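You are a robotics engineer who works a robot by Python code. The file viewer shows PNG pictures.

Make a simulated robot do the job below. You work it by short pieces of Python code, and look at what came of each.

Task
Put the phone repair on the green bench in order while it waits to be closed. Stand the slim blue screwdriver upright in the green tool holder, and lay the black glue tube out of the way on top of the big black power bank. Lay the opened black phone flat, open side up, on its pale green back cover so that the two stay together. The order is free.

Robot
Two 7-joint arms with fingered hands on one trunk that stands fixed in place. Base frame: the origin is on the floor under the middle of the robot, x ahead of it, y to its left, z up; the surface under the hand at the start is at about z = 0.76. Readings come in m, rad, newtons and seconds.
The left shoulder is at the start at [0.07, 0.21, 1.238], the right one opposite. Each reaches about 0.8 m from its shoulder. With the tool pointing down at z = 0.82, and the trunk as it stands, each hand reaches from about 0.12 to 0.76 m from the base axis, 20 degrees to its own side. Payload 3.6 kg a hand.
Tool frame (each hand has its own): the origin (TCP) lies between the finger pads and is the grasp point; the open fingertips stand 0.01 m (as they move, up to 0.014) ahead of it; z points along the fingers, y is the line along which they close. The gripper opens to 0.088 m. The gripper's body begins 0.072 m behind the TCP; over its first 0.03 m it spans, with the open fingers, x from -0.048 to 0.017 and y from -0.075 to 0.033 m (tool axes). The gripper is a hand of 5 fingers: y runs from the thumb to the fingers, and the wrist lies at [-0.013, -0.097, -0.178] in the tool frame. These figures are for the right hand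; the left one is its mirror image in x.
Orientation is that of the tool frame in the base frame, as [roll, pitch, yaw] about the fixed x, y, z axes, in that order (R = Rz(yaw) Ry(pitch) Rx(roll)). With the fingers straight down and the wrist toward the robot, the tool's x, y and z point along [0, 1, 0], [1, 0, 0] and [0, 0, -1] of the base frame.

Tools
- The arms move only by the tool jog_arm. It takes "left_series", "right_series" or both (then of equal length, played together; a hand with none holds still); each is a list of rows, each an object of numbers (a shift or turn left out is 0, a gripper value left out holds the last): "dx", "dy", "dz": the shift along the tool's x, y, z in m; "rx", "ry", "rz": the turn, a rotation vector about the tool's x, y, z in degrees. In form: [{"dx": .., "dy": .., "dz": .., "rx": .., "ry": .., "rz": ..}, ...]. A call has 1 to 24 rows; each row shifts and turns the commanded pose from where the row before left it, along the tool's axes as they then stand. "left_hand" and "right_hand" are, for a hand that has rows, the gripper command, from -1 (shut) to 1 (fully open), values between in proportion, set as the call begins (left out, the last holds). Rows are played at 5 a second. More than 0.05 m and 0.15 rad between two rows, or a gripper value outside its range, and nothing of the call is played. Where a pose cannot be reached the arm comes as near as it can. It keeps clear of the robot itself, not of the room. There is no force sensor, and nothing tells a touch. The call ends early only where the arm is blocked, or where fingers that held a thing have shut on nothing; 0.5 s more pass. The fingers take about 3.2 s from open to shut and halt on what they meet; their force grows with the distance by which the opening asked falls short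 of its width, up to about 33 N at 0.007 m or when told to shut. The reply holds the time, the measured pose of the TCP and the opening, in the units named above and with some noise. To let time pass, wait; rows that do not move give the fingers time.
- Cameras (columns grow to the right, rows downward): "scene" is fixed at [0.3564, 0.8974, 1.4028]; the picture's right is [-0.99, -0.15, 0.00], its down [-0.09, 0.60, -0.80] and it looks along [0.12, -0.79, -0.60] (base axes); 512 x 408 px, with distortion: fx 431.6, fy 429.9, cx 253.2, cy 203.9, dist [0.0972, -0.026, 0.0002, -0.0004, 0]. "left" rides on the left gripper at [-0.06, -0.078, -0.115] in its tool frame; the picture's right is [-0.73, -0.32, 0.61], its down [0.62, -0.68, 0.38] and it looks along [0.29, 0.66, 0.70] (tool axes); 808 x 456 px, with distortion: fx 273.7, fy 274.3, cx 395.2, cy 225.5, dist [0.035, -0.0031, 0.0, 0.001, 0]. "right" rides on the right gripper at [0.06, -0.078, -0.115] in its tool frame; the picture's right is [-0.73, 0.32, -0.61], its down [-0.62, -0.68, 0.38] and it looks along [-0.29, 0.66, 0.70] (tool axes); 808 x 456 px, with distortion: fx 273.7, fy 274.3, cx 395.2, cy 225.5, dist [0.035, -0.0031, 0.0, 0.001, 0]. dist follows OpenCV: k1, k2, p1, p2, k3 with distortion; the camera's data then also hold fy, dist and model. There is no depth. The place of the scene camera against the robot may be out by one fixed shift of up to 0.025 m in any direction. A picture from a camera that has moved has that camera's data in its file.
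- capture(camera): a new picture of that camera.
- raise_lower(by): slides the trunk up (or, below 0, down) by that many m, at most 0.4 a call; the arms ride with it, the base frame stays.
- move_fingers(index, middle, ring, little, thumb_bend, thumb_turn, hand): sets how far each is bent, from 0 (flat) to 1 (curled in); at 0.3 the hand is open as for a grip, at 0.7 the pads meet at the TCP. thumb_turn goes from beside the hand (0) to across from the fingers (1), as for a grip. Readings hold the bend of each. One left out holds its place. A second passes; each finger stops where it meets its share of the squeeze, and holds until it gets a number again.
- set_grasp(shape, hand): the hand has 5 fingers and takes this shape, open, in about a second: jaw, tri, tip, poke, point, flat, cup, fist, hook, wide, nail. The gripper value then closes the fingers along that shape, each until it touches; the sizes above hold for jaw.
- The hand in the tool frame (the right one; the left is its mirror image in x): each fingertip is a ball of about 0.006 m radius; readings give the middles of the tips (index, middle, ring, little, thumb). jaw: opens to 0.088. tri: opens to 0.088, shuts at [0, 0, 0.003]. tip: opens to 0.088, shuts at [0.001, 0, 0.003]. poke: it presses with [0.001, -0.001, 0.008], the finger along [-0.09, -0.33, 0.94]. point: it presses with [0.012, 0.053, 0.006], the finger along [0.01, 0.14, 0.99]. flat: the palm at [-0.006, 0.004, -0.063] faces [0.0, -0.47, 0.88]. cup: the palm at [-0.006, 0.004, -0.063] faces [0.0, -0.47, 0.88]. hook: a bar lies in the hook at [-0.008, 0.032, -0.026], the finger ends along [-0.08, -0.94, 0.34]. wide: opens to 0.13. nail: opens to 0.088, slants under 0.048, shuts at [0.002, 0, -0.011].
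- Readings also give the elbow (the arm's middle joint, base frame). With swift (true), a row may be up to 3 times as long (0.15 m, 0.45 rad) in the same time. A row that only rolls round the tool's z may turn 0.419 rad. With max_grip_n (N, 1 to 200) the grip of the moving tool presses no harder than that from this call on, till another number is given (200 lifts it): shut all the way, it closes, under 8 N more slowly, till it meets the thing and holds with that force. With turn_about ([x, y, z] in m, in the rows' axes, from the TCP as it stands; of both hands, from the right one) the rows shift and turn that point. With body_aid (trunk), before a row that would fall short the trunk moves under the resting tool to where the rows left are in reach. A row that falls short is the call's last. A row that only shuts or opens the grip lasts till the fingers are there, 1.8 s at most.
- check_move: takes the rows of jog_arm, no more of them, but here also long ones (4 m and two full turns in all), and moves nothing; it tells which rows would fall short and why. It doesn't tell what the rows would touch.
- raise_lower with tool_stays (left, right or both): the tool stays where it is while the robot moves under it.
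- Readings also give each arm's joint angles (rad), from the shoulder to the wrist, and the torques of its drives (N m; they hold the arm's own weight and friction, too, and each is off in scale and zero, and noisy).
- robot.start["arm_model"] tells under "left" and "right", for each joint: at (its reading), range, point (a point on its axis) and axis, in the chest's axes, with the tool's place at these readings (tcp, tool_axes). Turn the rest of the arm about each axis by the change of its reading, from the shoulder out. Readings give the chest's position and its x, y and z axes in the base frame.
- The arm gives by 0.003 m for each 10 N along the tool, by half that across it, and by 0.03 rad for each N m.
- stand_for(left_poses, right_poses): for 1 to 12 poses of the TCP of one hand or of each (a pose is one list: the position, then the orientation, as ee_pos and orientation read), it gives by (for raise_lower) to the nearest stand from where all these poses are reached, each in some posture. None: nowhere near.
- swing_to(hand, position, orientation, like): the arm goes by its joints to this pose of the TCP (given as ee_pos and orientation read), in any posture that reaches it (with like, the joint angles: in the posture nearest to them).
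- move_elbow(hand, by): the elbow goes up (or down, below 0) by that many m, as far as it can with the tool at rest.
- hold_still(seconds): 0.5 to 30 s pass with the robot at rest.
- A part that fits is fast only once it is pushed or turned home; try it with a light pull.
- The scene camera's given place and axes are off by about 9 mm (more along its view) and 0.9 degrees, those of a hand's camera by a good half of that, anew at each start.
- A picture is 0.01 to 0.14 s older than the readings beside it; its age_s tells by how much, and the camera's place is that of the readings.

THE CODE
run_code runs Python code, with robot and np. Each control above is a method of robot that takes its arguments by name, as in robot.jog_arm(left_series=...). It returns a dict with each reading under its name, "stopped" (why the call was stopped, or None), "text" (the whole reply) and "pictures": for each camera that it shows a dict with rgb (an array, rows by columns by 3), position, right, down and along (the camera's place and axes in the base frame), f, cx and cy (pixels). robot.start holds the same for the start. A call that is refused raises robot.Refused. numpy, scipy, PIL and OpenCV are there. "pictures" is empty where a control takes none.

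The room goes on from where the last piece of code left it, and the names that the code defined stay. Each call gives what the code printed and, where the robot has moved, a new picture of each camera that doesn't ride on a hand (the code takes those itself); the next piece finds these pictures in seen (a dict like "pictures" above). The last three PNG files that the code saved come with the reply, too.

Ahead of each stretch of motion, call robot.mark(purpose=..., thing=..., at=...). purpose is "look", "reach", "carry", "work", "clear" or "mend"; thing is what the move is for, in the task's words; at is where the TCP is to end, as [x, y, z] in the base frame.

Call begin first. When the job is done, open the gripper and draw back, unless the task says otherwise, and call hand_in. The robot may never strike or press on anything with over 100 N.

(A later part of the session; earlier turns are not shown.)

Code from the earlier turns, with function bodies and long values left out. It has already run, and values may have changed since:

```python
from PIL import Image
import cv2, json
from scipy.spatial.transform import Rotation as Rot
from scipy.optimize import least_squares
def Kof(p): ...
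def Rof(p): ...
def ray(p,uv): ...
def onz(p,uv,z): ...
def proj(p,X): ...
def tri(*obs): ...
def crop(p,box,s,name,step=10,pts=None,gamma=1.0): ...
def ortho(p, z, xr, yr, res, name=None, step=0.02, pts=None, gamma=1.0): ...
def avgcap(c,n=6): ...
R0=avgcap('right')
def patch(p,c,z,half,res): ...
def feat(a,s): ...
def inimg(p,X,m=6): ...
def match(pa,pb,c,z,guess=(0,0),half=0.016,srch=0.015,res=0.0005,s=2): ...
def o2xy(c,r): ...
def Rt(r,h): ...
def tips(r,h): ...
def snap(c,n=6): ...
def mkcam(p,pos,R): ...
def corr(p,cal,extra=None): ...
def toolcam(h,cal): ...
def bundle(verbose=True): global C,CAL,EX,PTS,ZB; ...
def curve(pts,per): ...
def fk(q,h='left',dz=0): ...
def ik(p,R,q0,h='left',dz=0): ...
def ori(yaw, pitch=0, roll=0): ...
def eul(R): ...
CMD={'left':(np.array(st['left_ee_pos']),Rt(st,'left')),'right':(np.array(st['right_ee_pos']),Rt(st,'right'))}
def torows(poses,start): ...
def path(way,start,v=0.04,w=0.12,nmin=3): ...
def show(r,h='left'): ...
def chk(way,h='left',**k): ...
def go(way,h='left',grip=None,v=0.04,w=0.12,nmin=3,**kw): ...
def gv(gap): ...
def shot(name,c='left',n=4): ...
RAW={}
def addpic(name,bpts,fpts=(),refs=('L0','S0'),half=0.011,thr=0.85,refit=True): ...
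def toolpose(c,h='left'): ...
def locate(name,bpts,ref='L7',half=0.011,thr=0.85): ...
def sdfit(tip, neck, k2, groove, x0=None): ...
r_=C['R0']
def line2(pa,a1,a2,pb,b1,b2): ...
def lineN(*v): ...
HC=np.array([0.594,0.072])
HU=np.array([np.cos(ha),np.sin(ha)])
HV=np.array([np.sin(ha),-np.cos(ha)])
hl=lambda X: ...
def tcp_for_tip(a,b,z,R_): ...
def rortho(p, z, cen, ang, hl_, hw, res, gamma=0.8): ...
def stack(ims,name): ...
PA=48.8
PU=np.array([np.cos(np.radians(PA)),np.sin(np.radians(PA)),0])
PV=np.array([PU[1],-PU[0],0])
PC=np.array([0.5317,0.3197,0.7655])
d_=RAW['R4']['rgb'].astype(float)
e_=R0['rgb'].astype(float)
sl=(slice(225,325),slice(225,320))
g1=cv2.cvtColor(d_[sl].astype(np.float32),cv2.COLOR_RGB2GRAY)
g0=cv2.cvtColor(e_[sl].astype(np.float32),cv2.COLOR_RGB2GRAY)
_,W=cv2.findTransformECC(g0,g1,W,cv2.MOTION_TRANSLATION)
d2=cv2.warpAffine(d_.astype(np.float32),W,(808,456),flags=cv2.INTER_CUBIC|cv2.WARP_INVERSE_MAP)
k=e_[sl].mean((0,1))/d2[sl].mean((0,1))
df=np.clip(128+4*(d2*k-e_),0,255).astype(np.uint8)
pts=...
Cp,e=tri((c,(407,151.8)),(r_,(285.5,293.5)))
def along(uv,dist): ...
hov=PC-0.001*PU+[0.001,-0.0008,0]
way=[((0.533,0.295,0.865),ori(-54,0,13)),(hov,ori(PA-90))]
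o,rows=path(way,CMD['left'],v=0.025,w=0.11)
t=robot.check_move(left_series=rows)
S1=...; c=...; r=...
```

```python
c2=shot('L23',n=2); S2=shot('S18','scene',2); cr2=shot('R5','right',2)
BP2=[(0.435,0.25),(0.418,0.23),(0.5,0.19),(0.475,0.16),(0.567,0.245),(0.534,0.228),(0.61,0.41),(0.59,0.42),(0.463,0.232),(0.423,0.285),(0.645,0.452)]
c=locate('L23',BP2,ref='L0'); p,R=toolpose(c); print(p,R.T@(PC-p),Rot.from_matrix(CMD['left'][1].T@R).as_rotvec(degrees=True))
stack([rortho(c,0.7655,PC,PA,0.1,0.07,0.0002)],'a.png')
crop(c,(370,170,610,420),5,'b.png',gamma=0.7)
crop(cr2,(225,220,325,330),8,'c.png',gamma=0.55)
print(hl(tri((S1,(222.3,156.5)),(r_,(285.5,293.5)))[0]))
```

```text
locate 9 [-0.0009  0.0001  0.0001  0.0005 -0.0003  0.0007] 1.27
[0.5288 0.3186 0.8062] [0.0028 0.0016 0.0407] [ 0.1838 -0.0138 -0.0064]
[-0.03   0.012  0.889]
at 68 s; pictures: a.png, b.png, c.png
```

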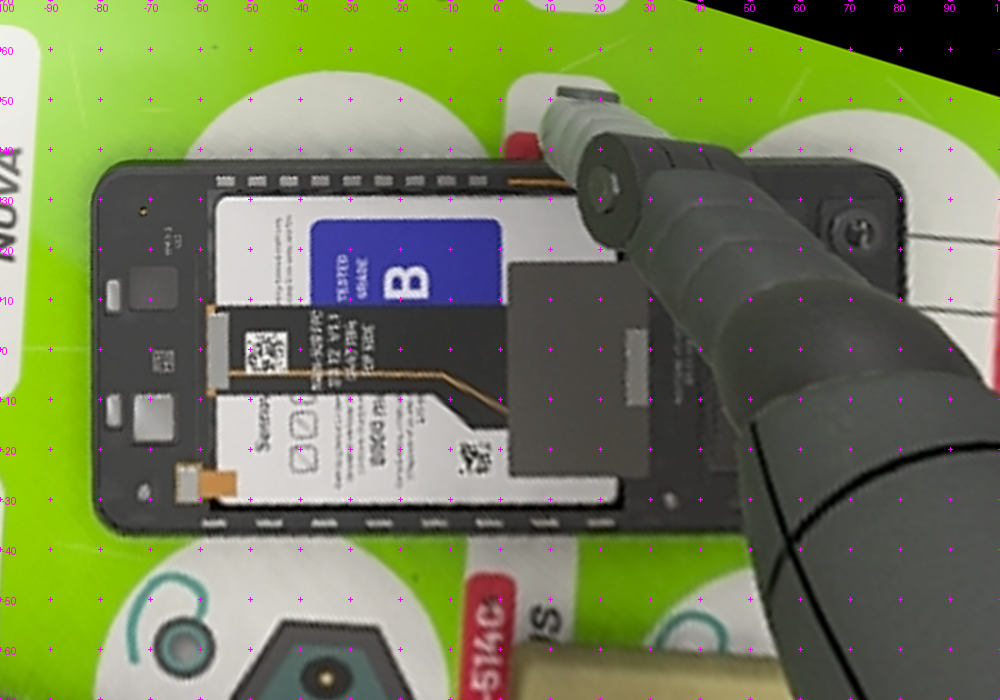

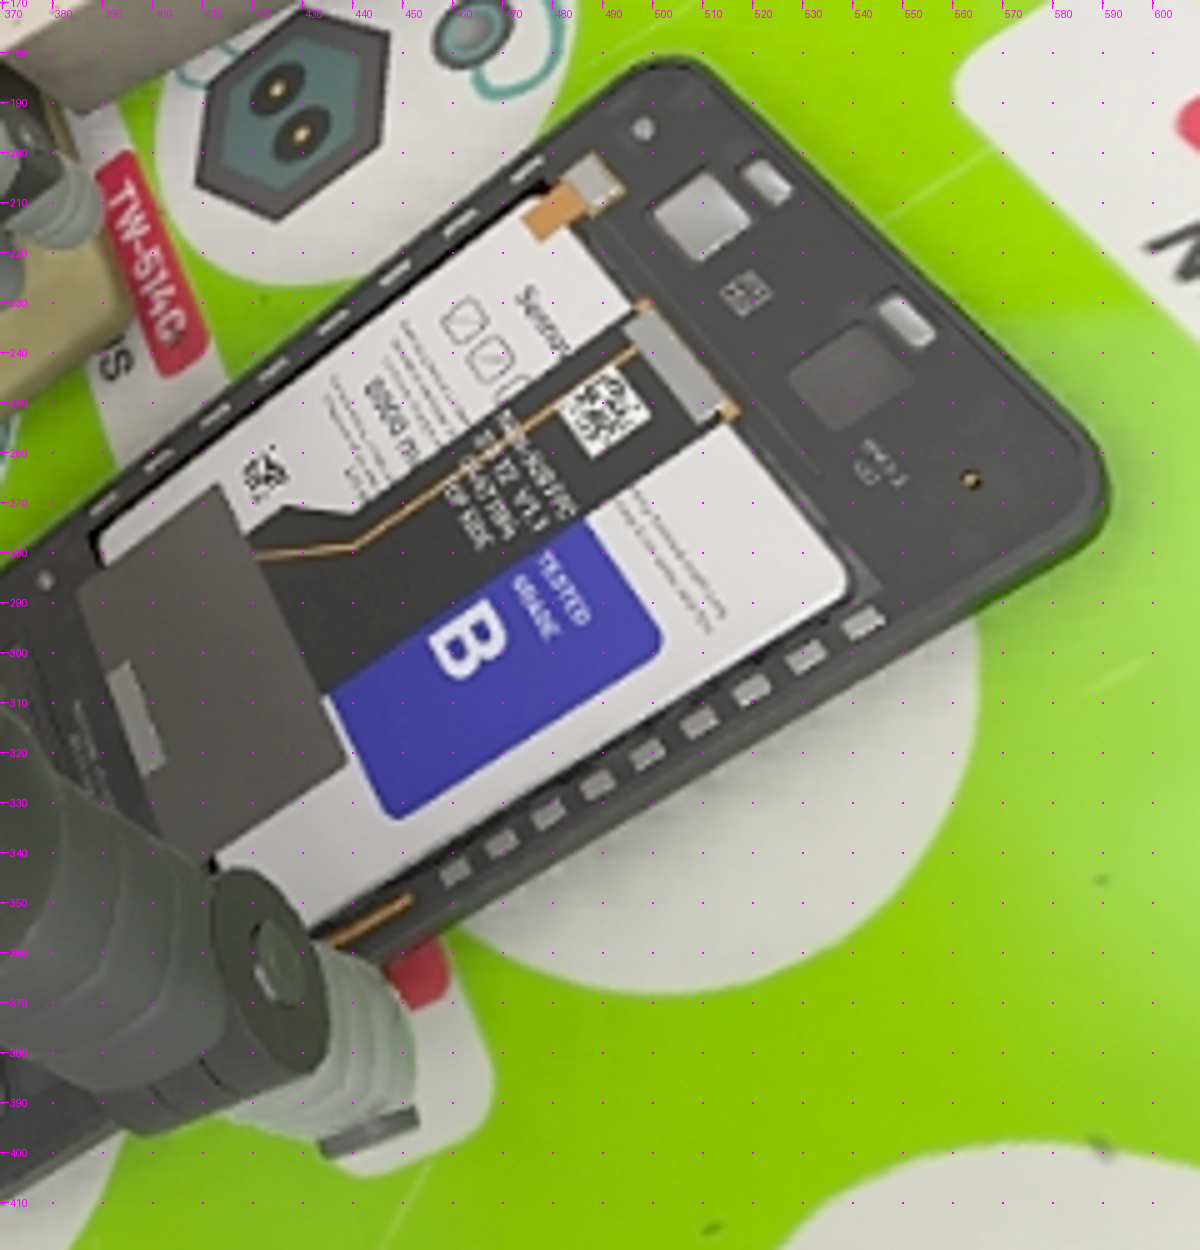

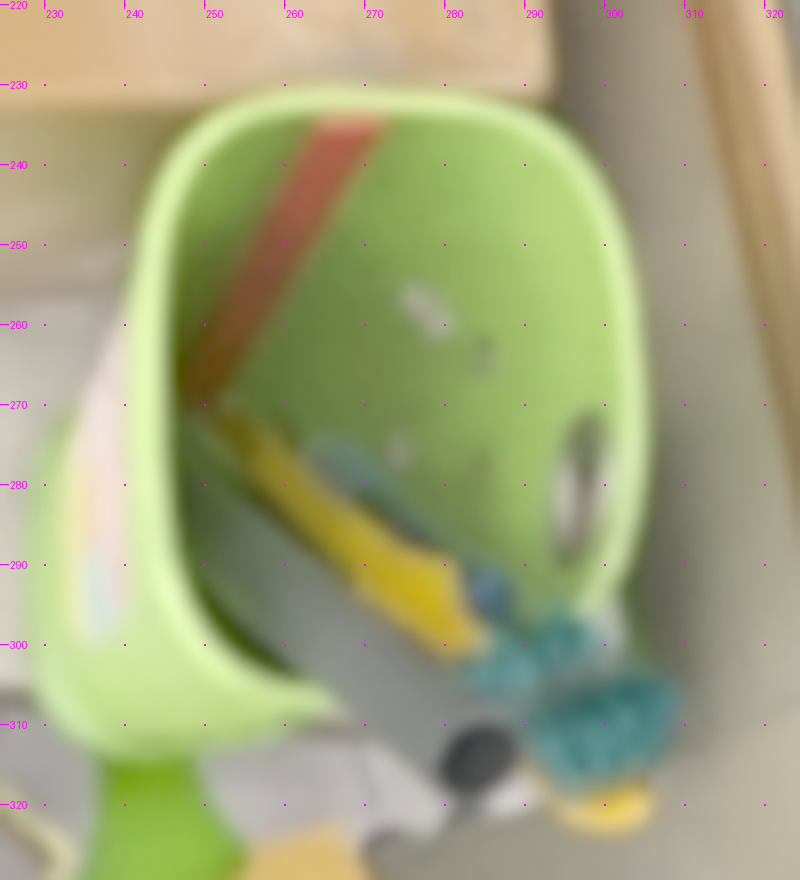

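```python
pc,Rc=CMD['left']
pg=pc+Rc@[0.002,0.0018,0.0388]; Rg=ori(PA-90,1.0)
CC=np.array([0.297,0.211,0.7668]); CAng=42.8
chkway=[(pg,Rg),(pg+[0,0,0.03],Rg),((0.42,0.268,0.815),ori(-44,1)),((0.297,0.211,0.80),ori(CAng-90,1)),((0.297,0.211,0.775),ori(CAng-90,1))]
t=robot.check_move(left_series=torows(chkway,CMD['left'])); print(t['text'])
q=np.array(r['left_joint angles'])
for p_,R_ in chkway: q,e=ik(p_,R_,q); print(q.round(2),round(e,4))
if t['text'].startswith('every'):
    r=go([(pg,Rg)],v=0.011)
    c=shot('L24',n=2); c=locate('L24',BP2,ref='L0'); p,R=toolpose(c); print(p,R.T@(PC-p),p+np.array(r['left_fingertips'])@R.T)
    crop(c,(330,130,610,420),4,'b.png',gamma=0.7,step=20,pts=proj(toolcam('left',CAL),r['left_fingertips']))
    S1=shot('S19','scene',2); crop(S1,(160,230,280,330),10,'a.png',gamma=0.7,pts=proj(S1,tips(r,'left')))
```

```text
every row is in reach
left fingertips at the last pose, as now bent (base frame): [[0.323, 0.169, 0.775], [0.335, 0.179, 0.774], [0.306, 0.23, 0.823], [0.313, 0.238, 0.828], [0.261, 0.247, 0.774]]
[ 1.07  0.92 -1.81  1.19  2.28 -0.34 -1.06] 0.0
[ 1.19  0.98 -1.9   1.3   2.21 -0.33 -0.94] 0.0
[ 0.91  1.25 -1.63  1.87  1.12 -0.33 -0.01] 0.0002
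[ 0.41  1.32 -1.39  2.21  0.26 -0.43  0.63] 0.0001
[ 0.37  1.26 -1.38  2.13  0.2  -0.4   0.66] 0.0
t 71.4 stopped None pos [0.5332, 0.3191, 0.7681] err [-0.0015  0.0006  0.0019] roterr [-0.001 -0.004 -0.002] gap 0.0781 chest [0.0016, 0.0014, 1.237]
 bend [0.32, 0.3, 0.96, 0.96, 0.36, 0.98] tips [[-0.0076, 0.0495, 0.0023], [0.0073, 0.0505, 0.0024], [0.0209, -0.0057, -0.047], [0.0312, -0.0073, -0.0514], [-0.0013, -0.0499, 0.0008]]
 q [1.075, 0.942, -1.81, 1.223, 2.25, -0.326, -1.037] tq [10.65, 4.73, 3.43, -0.13, 0.04, 0.21, -0.03] elbow [0.2453, 0.4415, 1.1332]
locate 7 [-0.0013 -0.0006 -0.0012 -0.0004 -0.0013 -0.0017] 1.91
[0.5323 0.3193 0.7675] [-0.0001 -0.0008  0.002 ] [[0.5645 0.2809 0.7662]
 [0.5751 0.2914 0.7662]
 [0.541  0.3392 0.8145]
 [0.5465 0.348  0.8189]
 [0.494  0.3513 0.7657]]
at 74 s; pictures: scene, b.png, a.png
```

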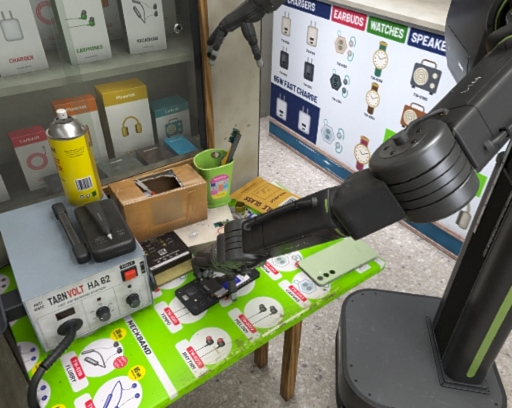

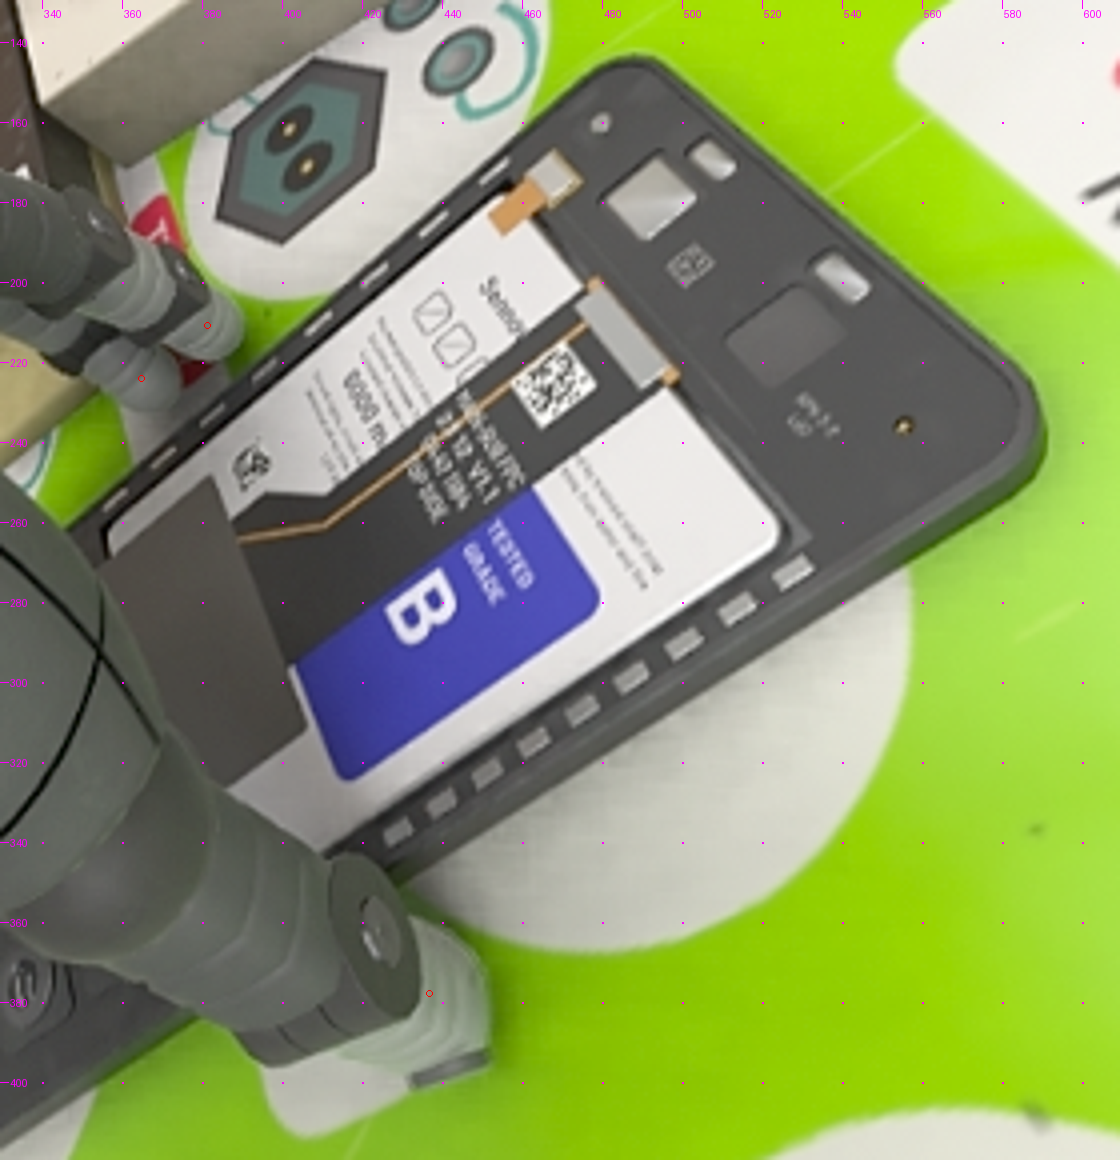

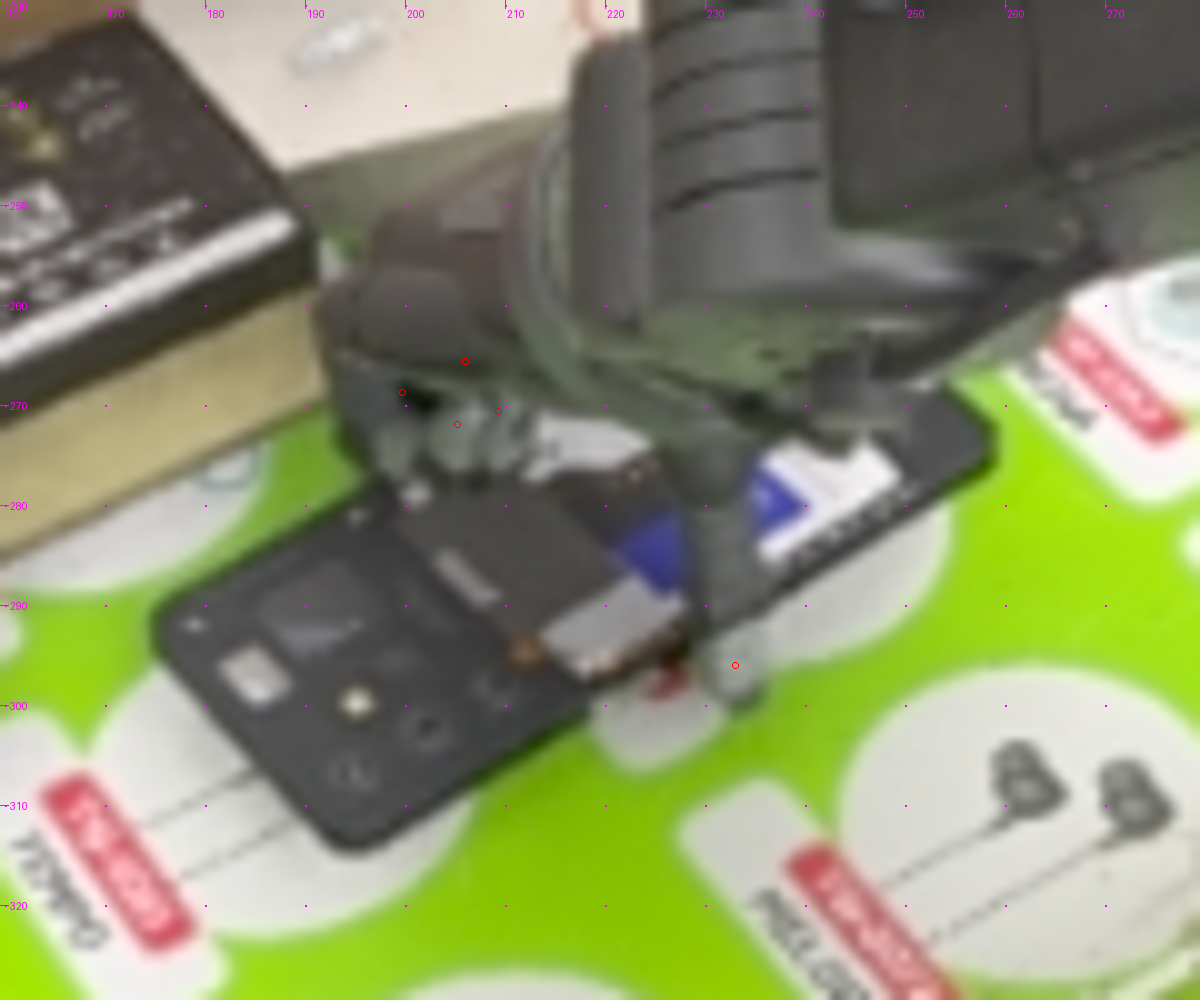

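```python
r=robot.jog_arm(left_series=[{'dz':0}],left_hand=-1,max_grip_n=15); show(r)
c=shot('L25',n=2); c=locate('L25',BP2,ref='L0'); p,R=toolpose(c); print(p,R.T@(PC-p),p+np.array(r['left_fingertips'])@R.T)
crop(c,(330,130,610,420),4,'b.png',gamma=0.7,step=20,pts=proj(toolcam('left',CAL),r['left_fingertips']))
stack([rortho(c,0.7655,PC,PA,0.1,0.07,0.0002)],'a.png')
```

```text
t 78.3 stopped None pos [0.5329, 0.3204, 0.7695] err [-0.0018  0.0019  0.0033] roterr [ 0.005  0.001 -0.003] gap 0.0695 chest [0.0012, 0.0013, 1.2369]
 bend [0.39, 0.4, 0.99, 1.0, 0.4, 0.99] tips [[-0.0072, 0.0402, 0.0041], [0.007, 0.0398, 0.0038], [0.0199, -0.0061, -0.0509], [0.0298, -0.0073, -0.0557], [-0.0004, -0.0427, 0.0024]]
 q [1.084, 0.942, -1.82, 1.225, 2.241, -0.326, -1.025] tq [10.52, 3.05, 2.81, 0.55, -0.01, 0.18, 0.0] elbow [0.2458, 0.4415, 1.1338]
locate 7 [-0.001   0.0003 -0.0001  0.0011 -0.0018  0.0012] 1.69
[0.5323 0.32   0.7685] [-0.0006 -0.0003  0.003 ] [[0.5578 0.288  0.7649]
 [0.5668 0.299  0.7653]
 [0.5401 0.3392 0.8194]
 [0.5457 0.3475 0.8242]
 [0.4999 0.3478 0.7655]]
at 78 s; pictures: scene, b.png, a.png
```

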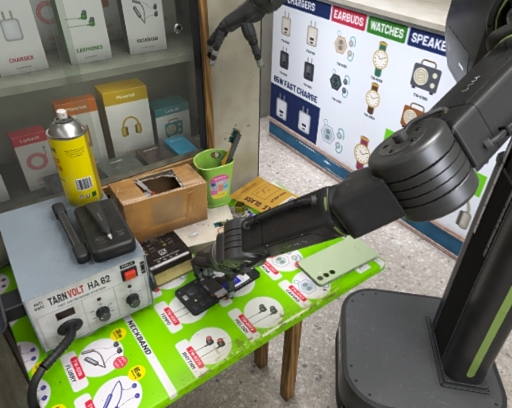

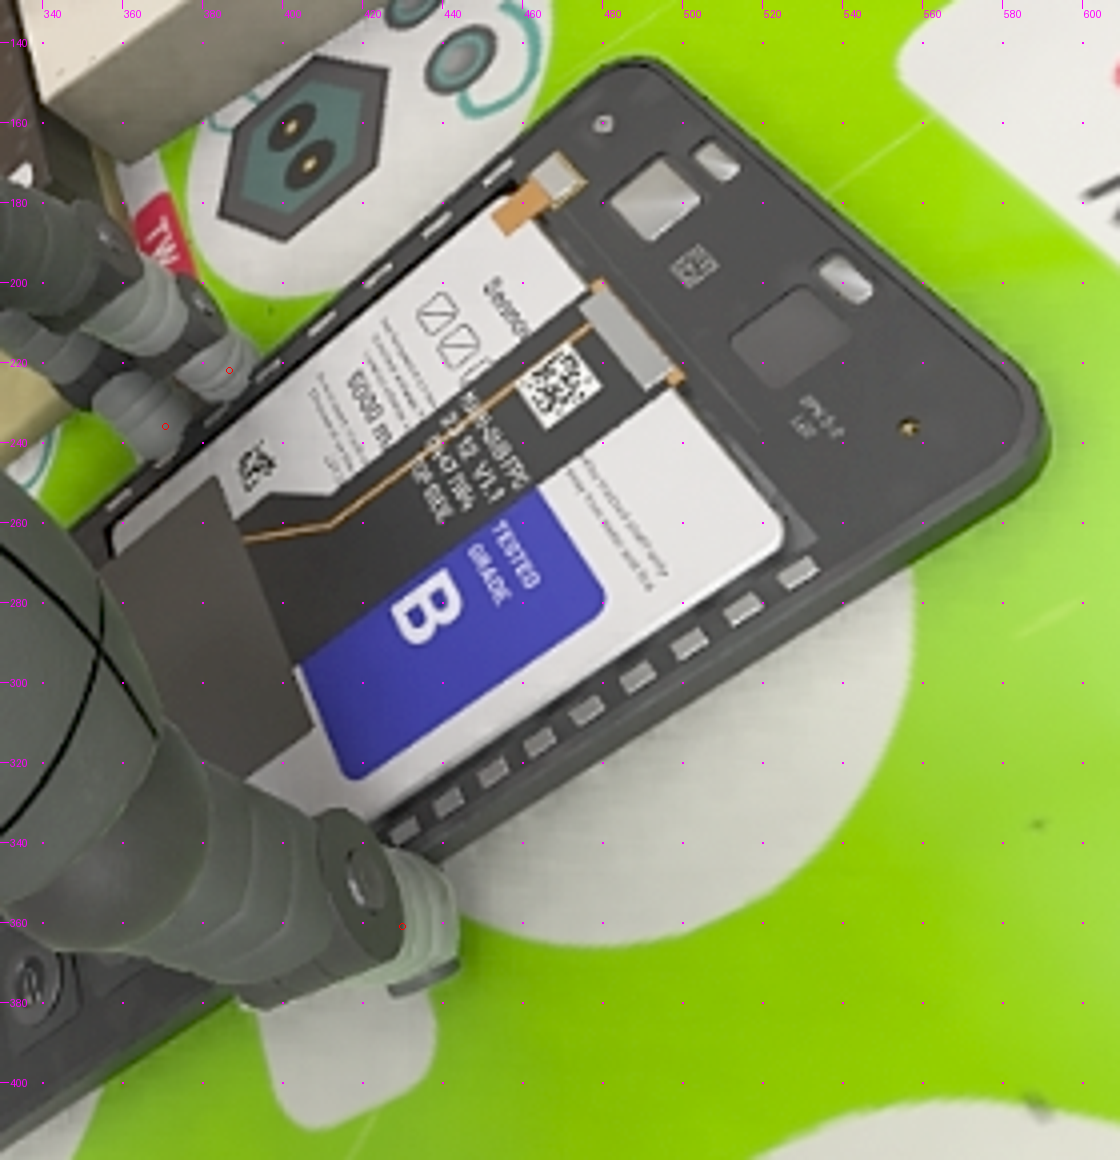

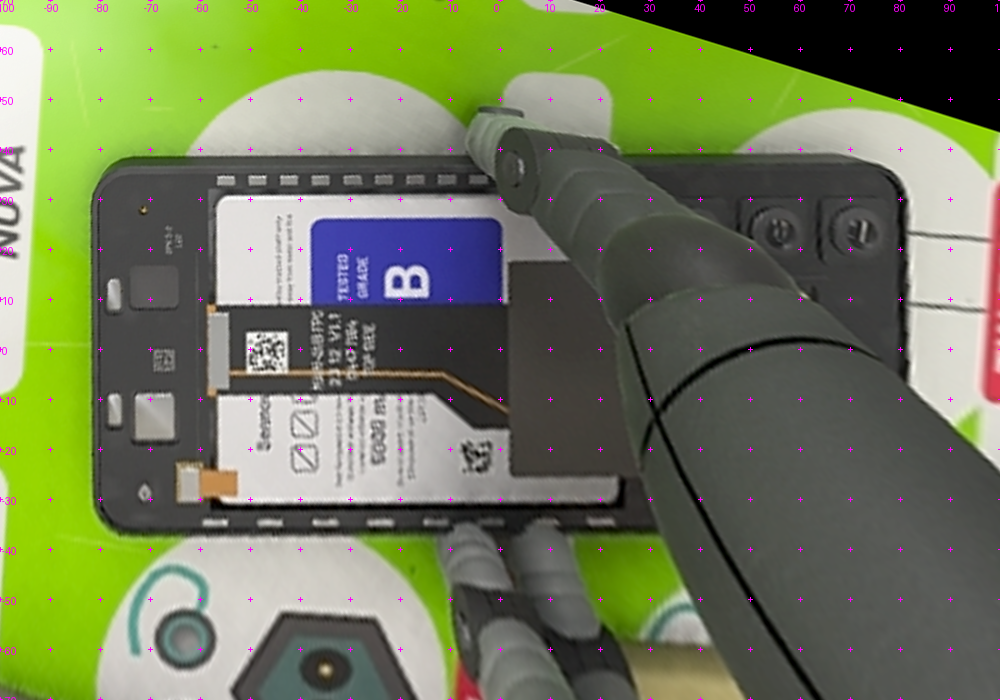

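```python
PHT=R.T@(PC-p); RPH=R.copy()
robot.mark(purpose='carry',thing='opened black phone',at=[0.297,0.211,0.776])
pc,Rc=CMD['left']
r=go([(pc+[0,0,0.017],Rc)],v=0.007)
c=shot('L26',n=2); c=locate('L26',BP2,ref='L0'); p,R=toolpose(c); print(p)
crop(c,(330,130,610,420),4,'b.png',gamma=0.7,step=20,pts=proj(toolcam('left',CAL),r['left_fingertips']))
S1=shot('S20','scene',2); crop(S1,(160,230,280,330),10,'a.png',gamma=0.7)
PF=np.array([[556.8,236.4],[480.3,160],[470,225.5],[436,281],[393.5,246.5],[502.5,195.8],[528.5,273]],np.float32)
def flow(n1,n2,pts=PF):
    g=[cv2.cvtColor(RAW[n]['rgb'],cv2.COLOR_RGB2GRAY).astype(np.float32) for n in (n1,n2)]; out=[]
    for u,v in pts.round().astype(int):
        m=cv2.matchTemplate(g[1][v-20:v+21,u-20:u+21],g[0][v-8:v+9,u-8:u+9],cv2.TM_CCOEFF_NORMED); m2=cv2.resize(m,None,fx=10,fy=10,interpolation=cv2.INTER_CUBIC); i,j=np.unravel_index(m2.argmax(),m2.shape); out.append(((j-4.5)/10-12,(i-4.5)/10-12))
    return np.array(out)
print(flow('L25','L26').T)
```

```text
t 79.4 stopped None pos [0.5322, 0.3194, 0.7837] err [-0.0025  0.0009  0.0005] roterr [ 0.004  0.    -0.003] gap 0.069 chest [0.0036, 0.0012, 1.2375]
 bend [0.39, 0.39, 1.0, 1.0, 0.4, 0.99] tips [[-0.0072, 0.0398, 0.0043], [0.007, 0.0398, 0.0038], [0.0216, -0.0052, -0.055], [0.0309, -0.0054, -0.059], [-0.0001, -0.0409, 0.0033]]
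 q [1.143, 0.976, -1.868, 1.29, 2.196, -0.318, -0.951] tq [13.05, 4.54, 4.46, 0.85, 0.09, 0.28, 0.09] elbow [0.2425, 0.4486, 1.1465]
locate 7 [-0.001  -0.0009 -0.0006  0.0003 -0.0011  0.0002] 1.4
[0.5317 0.3194 0.7833]
[[ 0.85  1.65  1.15  0.65  0.25  1.35  0.85]
 [ 1.85  1.75  0.85 -0.15 -0.15  1.55  0.85]]
at 79 s; pictures: scene, b.png, a.png
```

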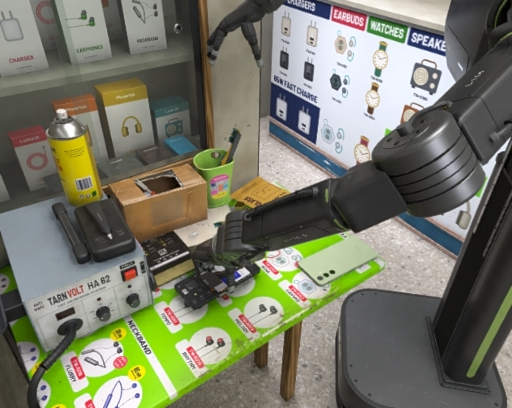

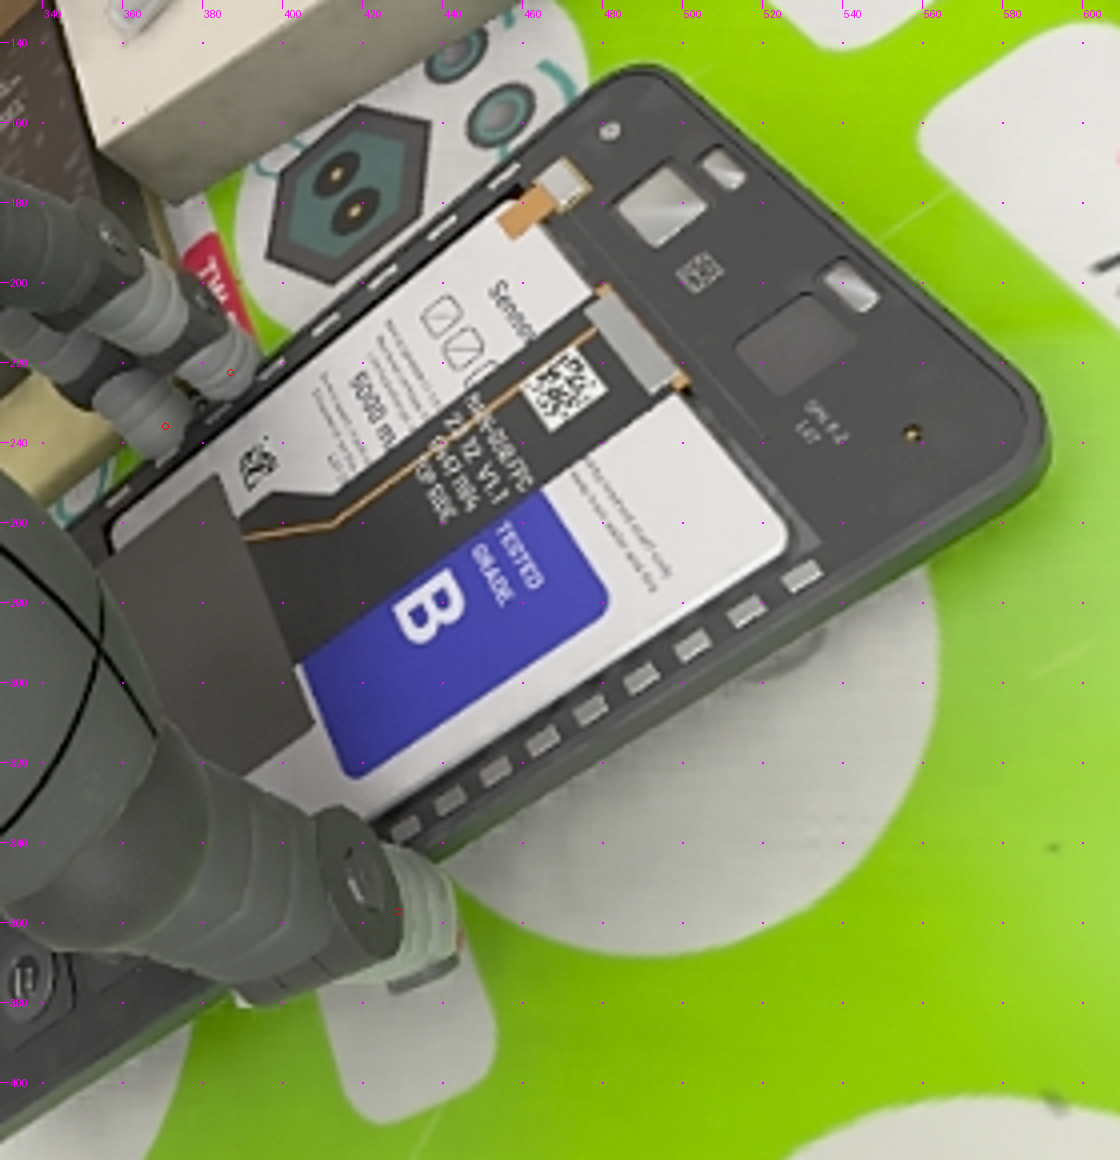

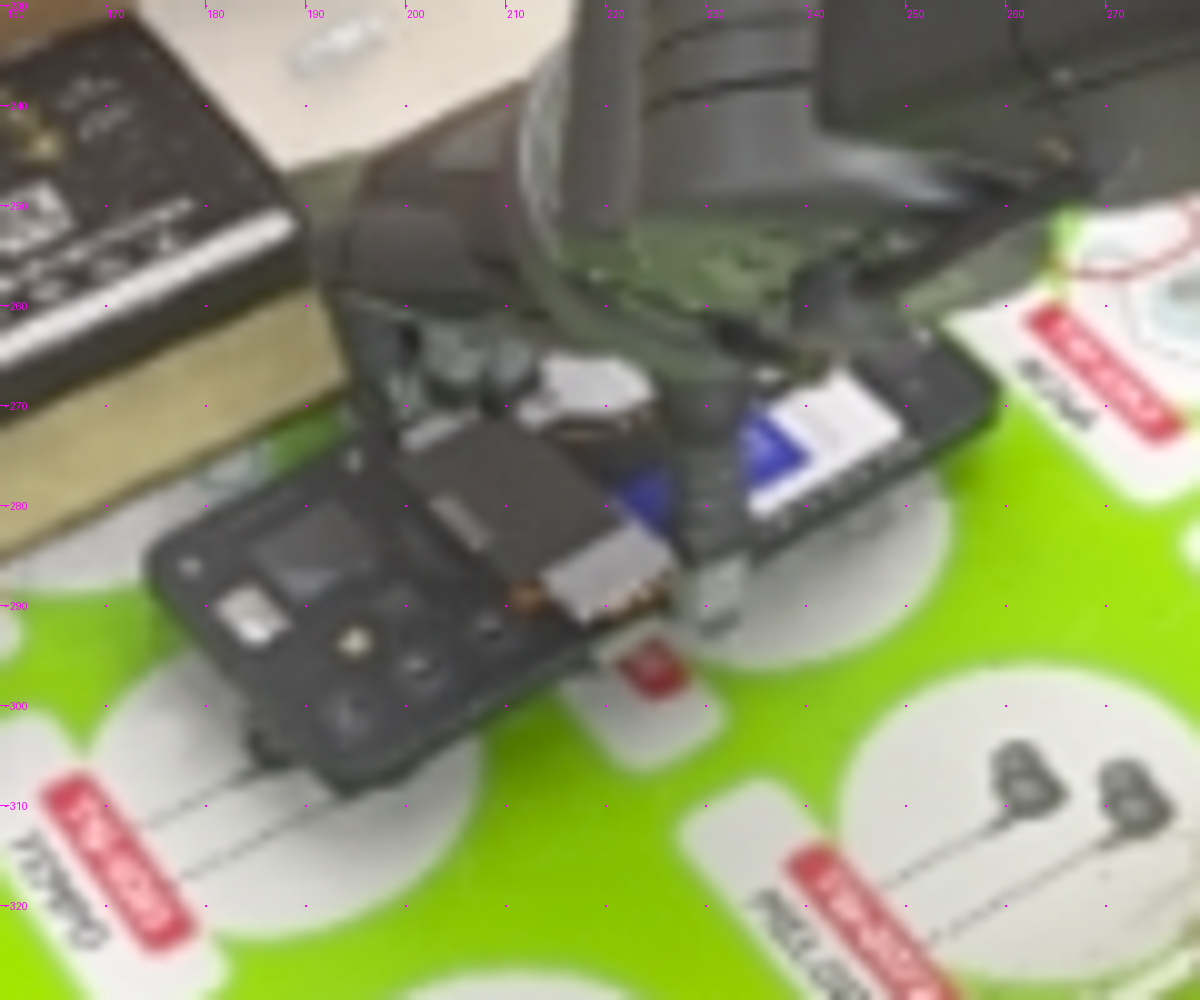

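```python
way=[((0.47,0.29,0.803),ori(-42.8,1)),((0.36,0.239,0.803),ori(-45.7,1)),((0.2985,0.2105,0.794),ori(CAng-90,1))]
o,rows=path(way,CMD['left'],v=0.02); t=robot.check_move(left_series=rows); print(len(rows),t['text'])
if t['text'].startswith('every'):
    r=go(way,v=0.02)
    c=shot('L27',n=2); Image.fromarray(c['rgb']).resize((1616,912),Image.LANCZOS).save('l.png')
    S1=shot('S21','scene',2); crop(S1,(275,200,405,310),9,'a.png',gamma=0.7)
    print(flow('L25','L27').T)
```

```text
14 every row is in reach
left fingertips at the last pose, as now bent (base frame): [[0.318, 0.176, 0.792], [0.329, 0.186, 0.793], [0.308, 0.229, 0.85], [0.315, 0.236, 0.854], [0.269, 0.24, 0.791]]
t 82.7 stopped None pos [0.2977, 0.2117, 0.7979] err [-0.0008  0.0012  0.0039] roterr [-0.    -0.     0.002] gap 0.069 chest [0.0027, 0.0011, 1.2383]
 bend [0.39, 0.39, 1.0, 1.0, 0.4, 0.99] tips [[-0.0072, 0.0398, 0.0043], [0.007, 0.0398, 0.0038], [0.0216, -0.0052, -0.055], [0.0303, -0.0032, -0.0595], [-0.0001, -0.0409, 0.0033]]
 q [1.388, 1.162, -2.531, 2.201, 2.761, 0.463, -1.644] tq [6.87, 2.26, 2.61, 3.75, -0.42, -0.19, 0.03] elbow [0.1947, 0.4847, 1.1894]
[[ 1.15  2.15  1.55  0.75  0.55  1.75  1.25]
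 [ 1.95  2.05  0.95 -0.05 -0.35  1.85  0.95]]
at 83 s; pictures: scene, l.png, a.png
```

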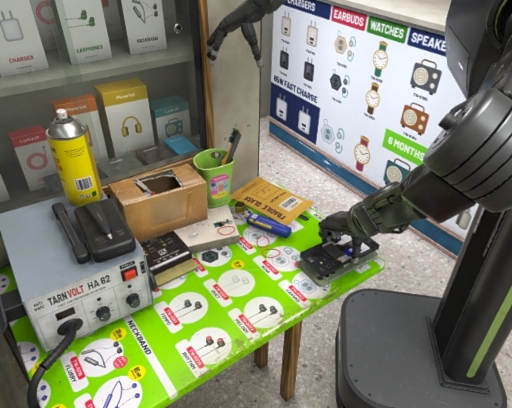

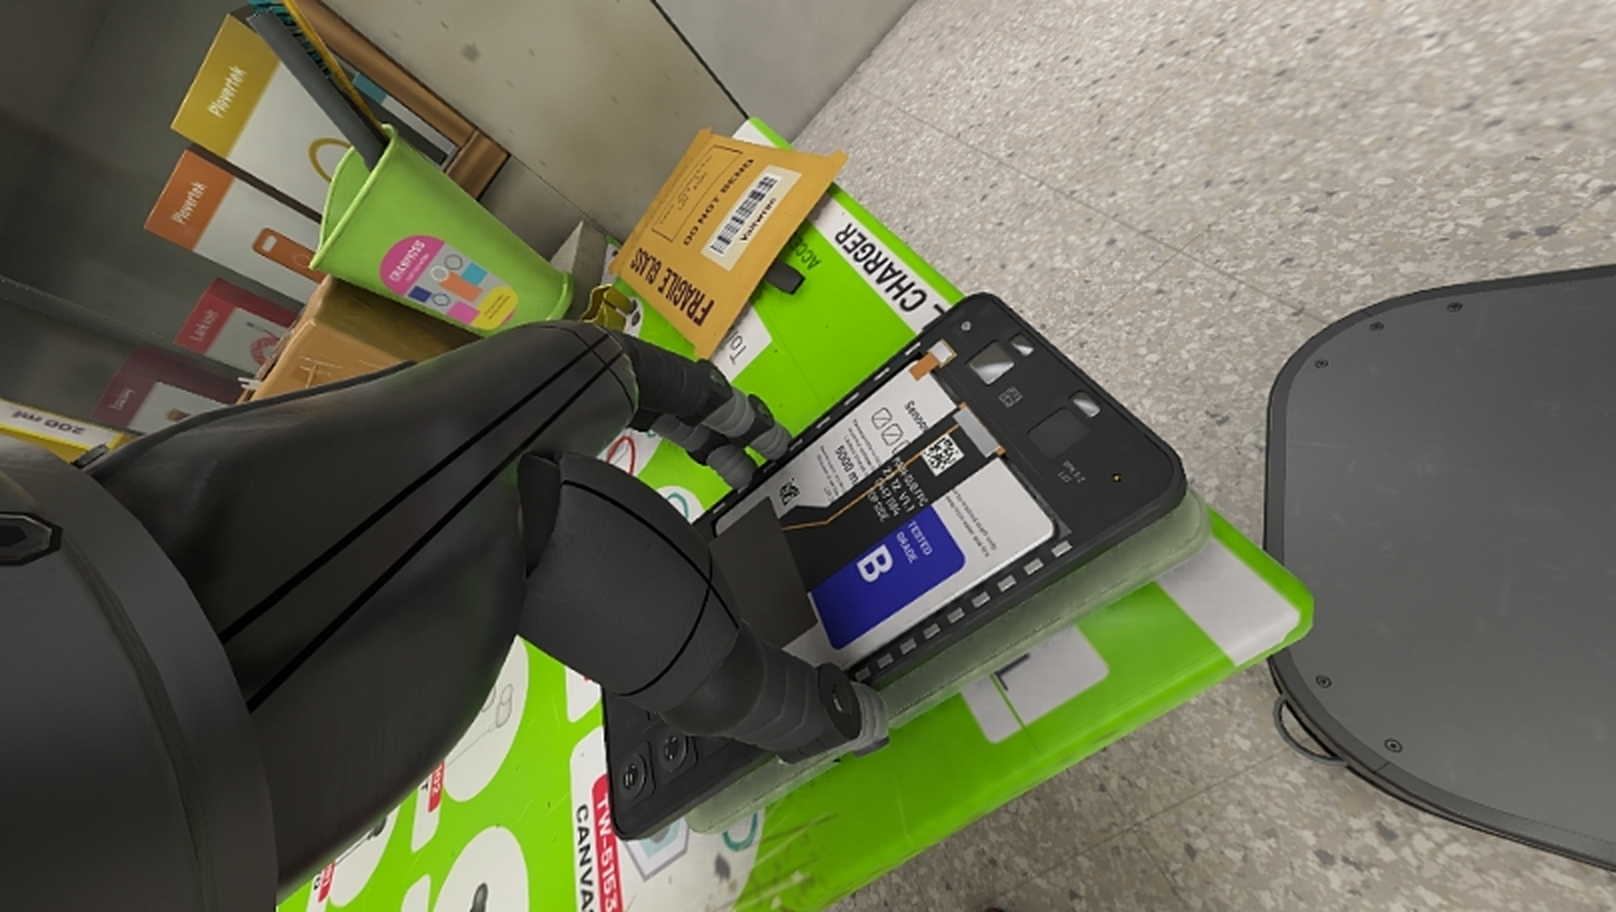

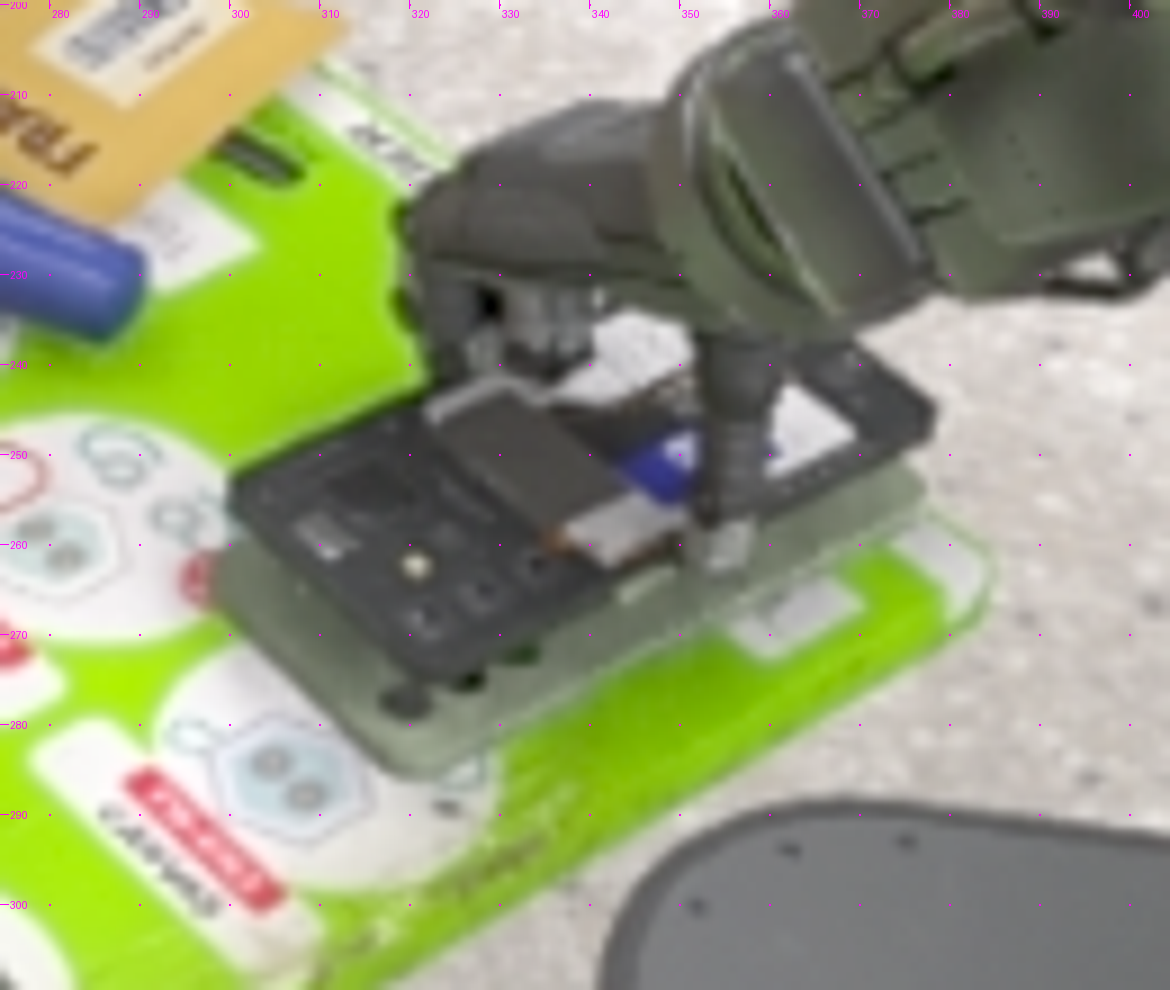

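```python
c25=locate('L25',BP2,ref='L0'); p25,R25=toolpose(c25); tc=toolcam('left',CAL)
FP=np.array([R25.T@(onz(c25,uv,0.7657)-p25) for uv in PF]); fl=flow('L25','L27')
f=lambda x:np.r_[((proj(tc,FP@Rot.from_rotvec(x[3:]).as_matrix().T+x[:3])-PF-fl)/0.15).ravel(),x[:3]/0.0005,x[3:]/0.02]
x=least_squares(f,np.zeros(6),x_scale=0.001).x; print(x[:3],np.degrees(x[3:]))
dR=Rot.from_rotvec(x[3:]).as_matrix()
Rph0=np.c_[PU,PV,[0,0,-1]]; PHR=dR@R25.T@Rph0; PHT=dR@R25.T@(PC-p25)+x[:3]
BP3=[(0.36,0.30),(0.375,0.33),(0.385,0.32),(0.31,0.11),(0.33,0.09),(0.39,0.12),(0.215,0.21),(0.24,0.228),(0.32,0.308),(0.44,0.365),(0.42,0.365)]
c=locate('L27',BP3,ref='S0',thr=0.8); p,R=toolpose(c); print(p,toolpose(corr(RAW['L27'],CAL))[0])
print('phone centre',p+R@PHT,'axes\n',(R@PHR).T, np.degrees(np.arctan2((R@PHR)[1,0],(R@PHR)[0,0])))
led=p+R@(dR@R25.T@(np.array([0.5654,0.3717,0.7655])-p25)+x[:3]); print('led',proj(S1,led))
stack([rortho(c,0.7665,CC,CAng,0.1,0.06,0.0002),rortho(c,(p+R@PHT)[2],CC,CAng,0.1,0.06,0.0002)],'a.png')
crop(c,(520,220,640,320),9,'b.png',gamma=0.7)
```

```text
locate 7 [-0.001   0.0003 -0.0001  0.0011 -0.0018  0.0012] 1.69
[-0.0002  0.0003  0.0002] [0.11   1.6243 0.2201]
locate 6 [-0.0009  0.0015  0.0015 -0.0013 -0.0007  0.0009] 5.87
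[0.2961 0.2129 0.7957] [0.2968 0.2114 0.7941]
phone centre [0.2956 0.2124 0.7925] axes
 [[ 0.733   0.6798  0.0242]
 [ 0.6799 -0.7333  0.0026]
 [ 0.0195  0.0145 -0.9997]] 42.83984429524236
led [[320.2643 262.7767]]
at 83 s; pictures: a.png, b.png
```

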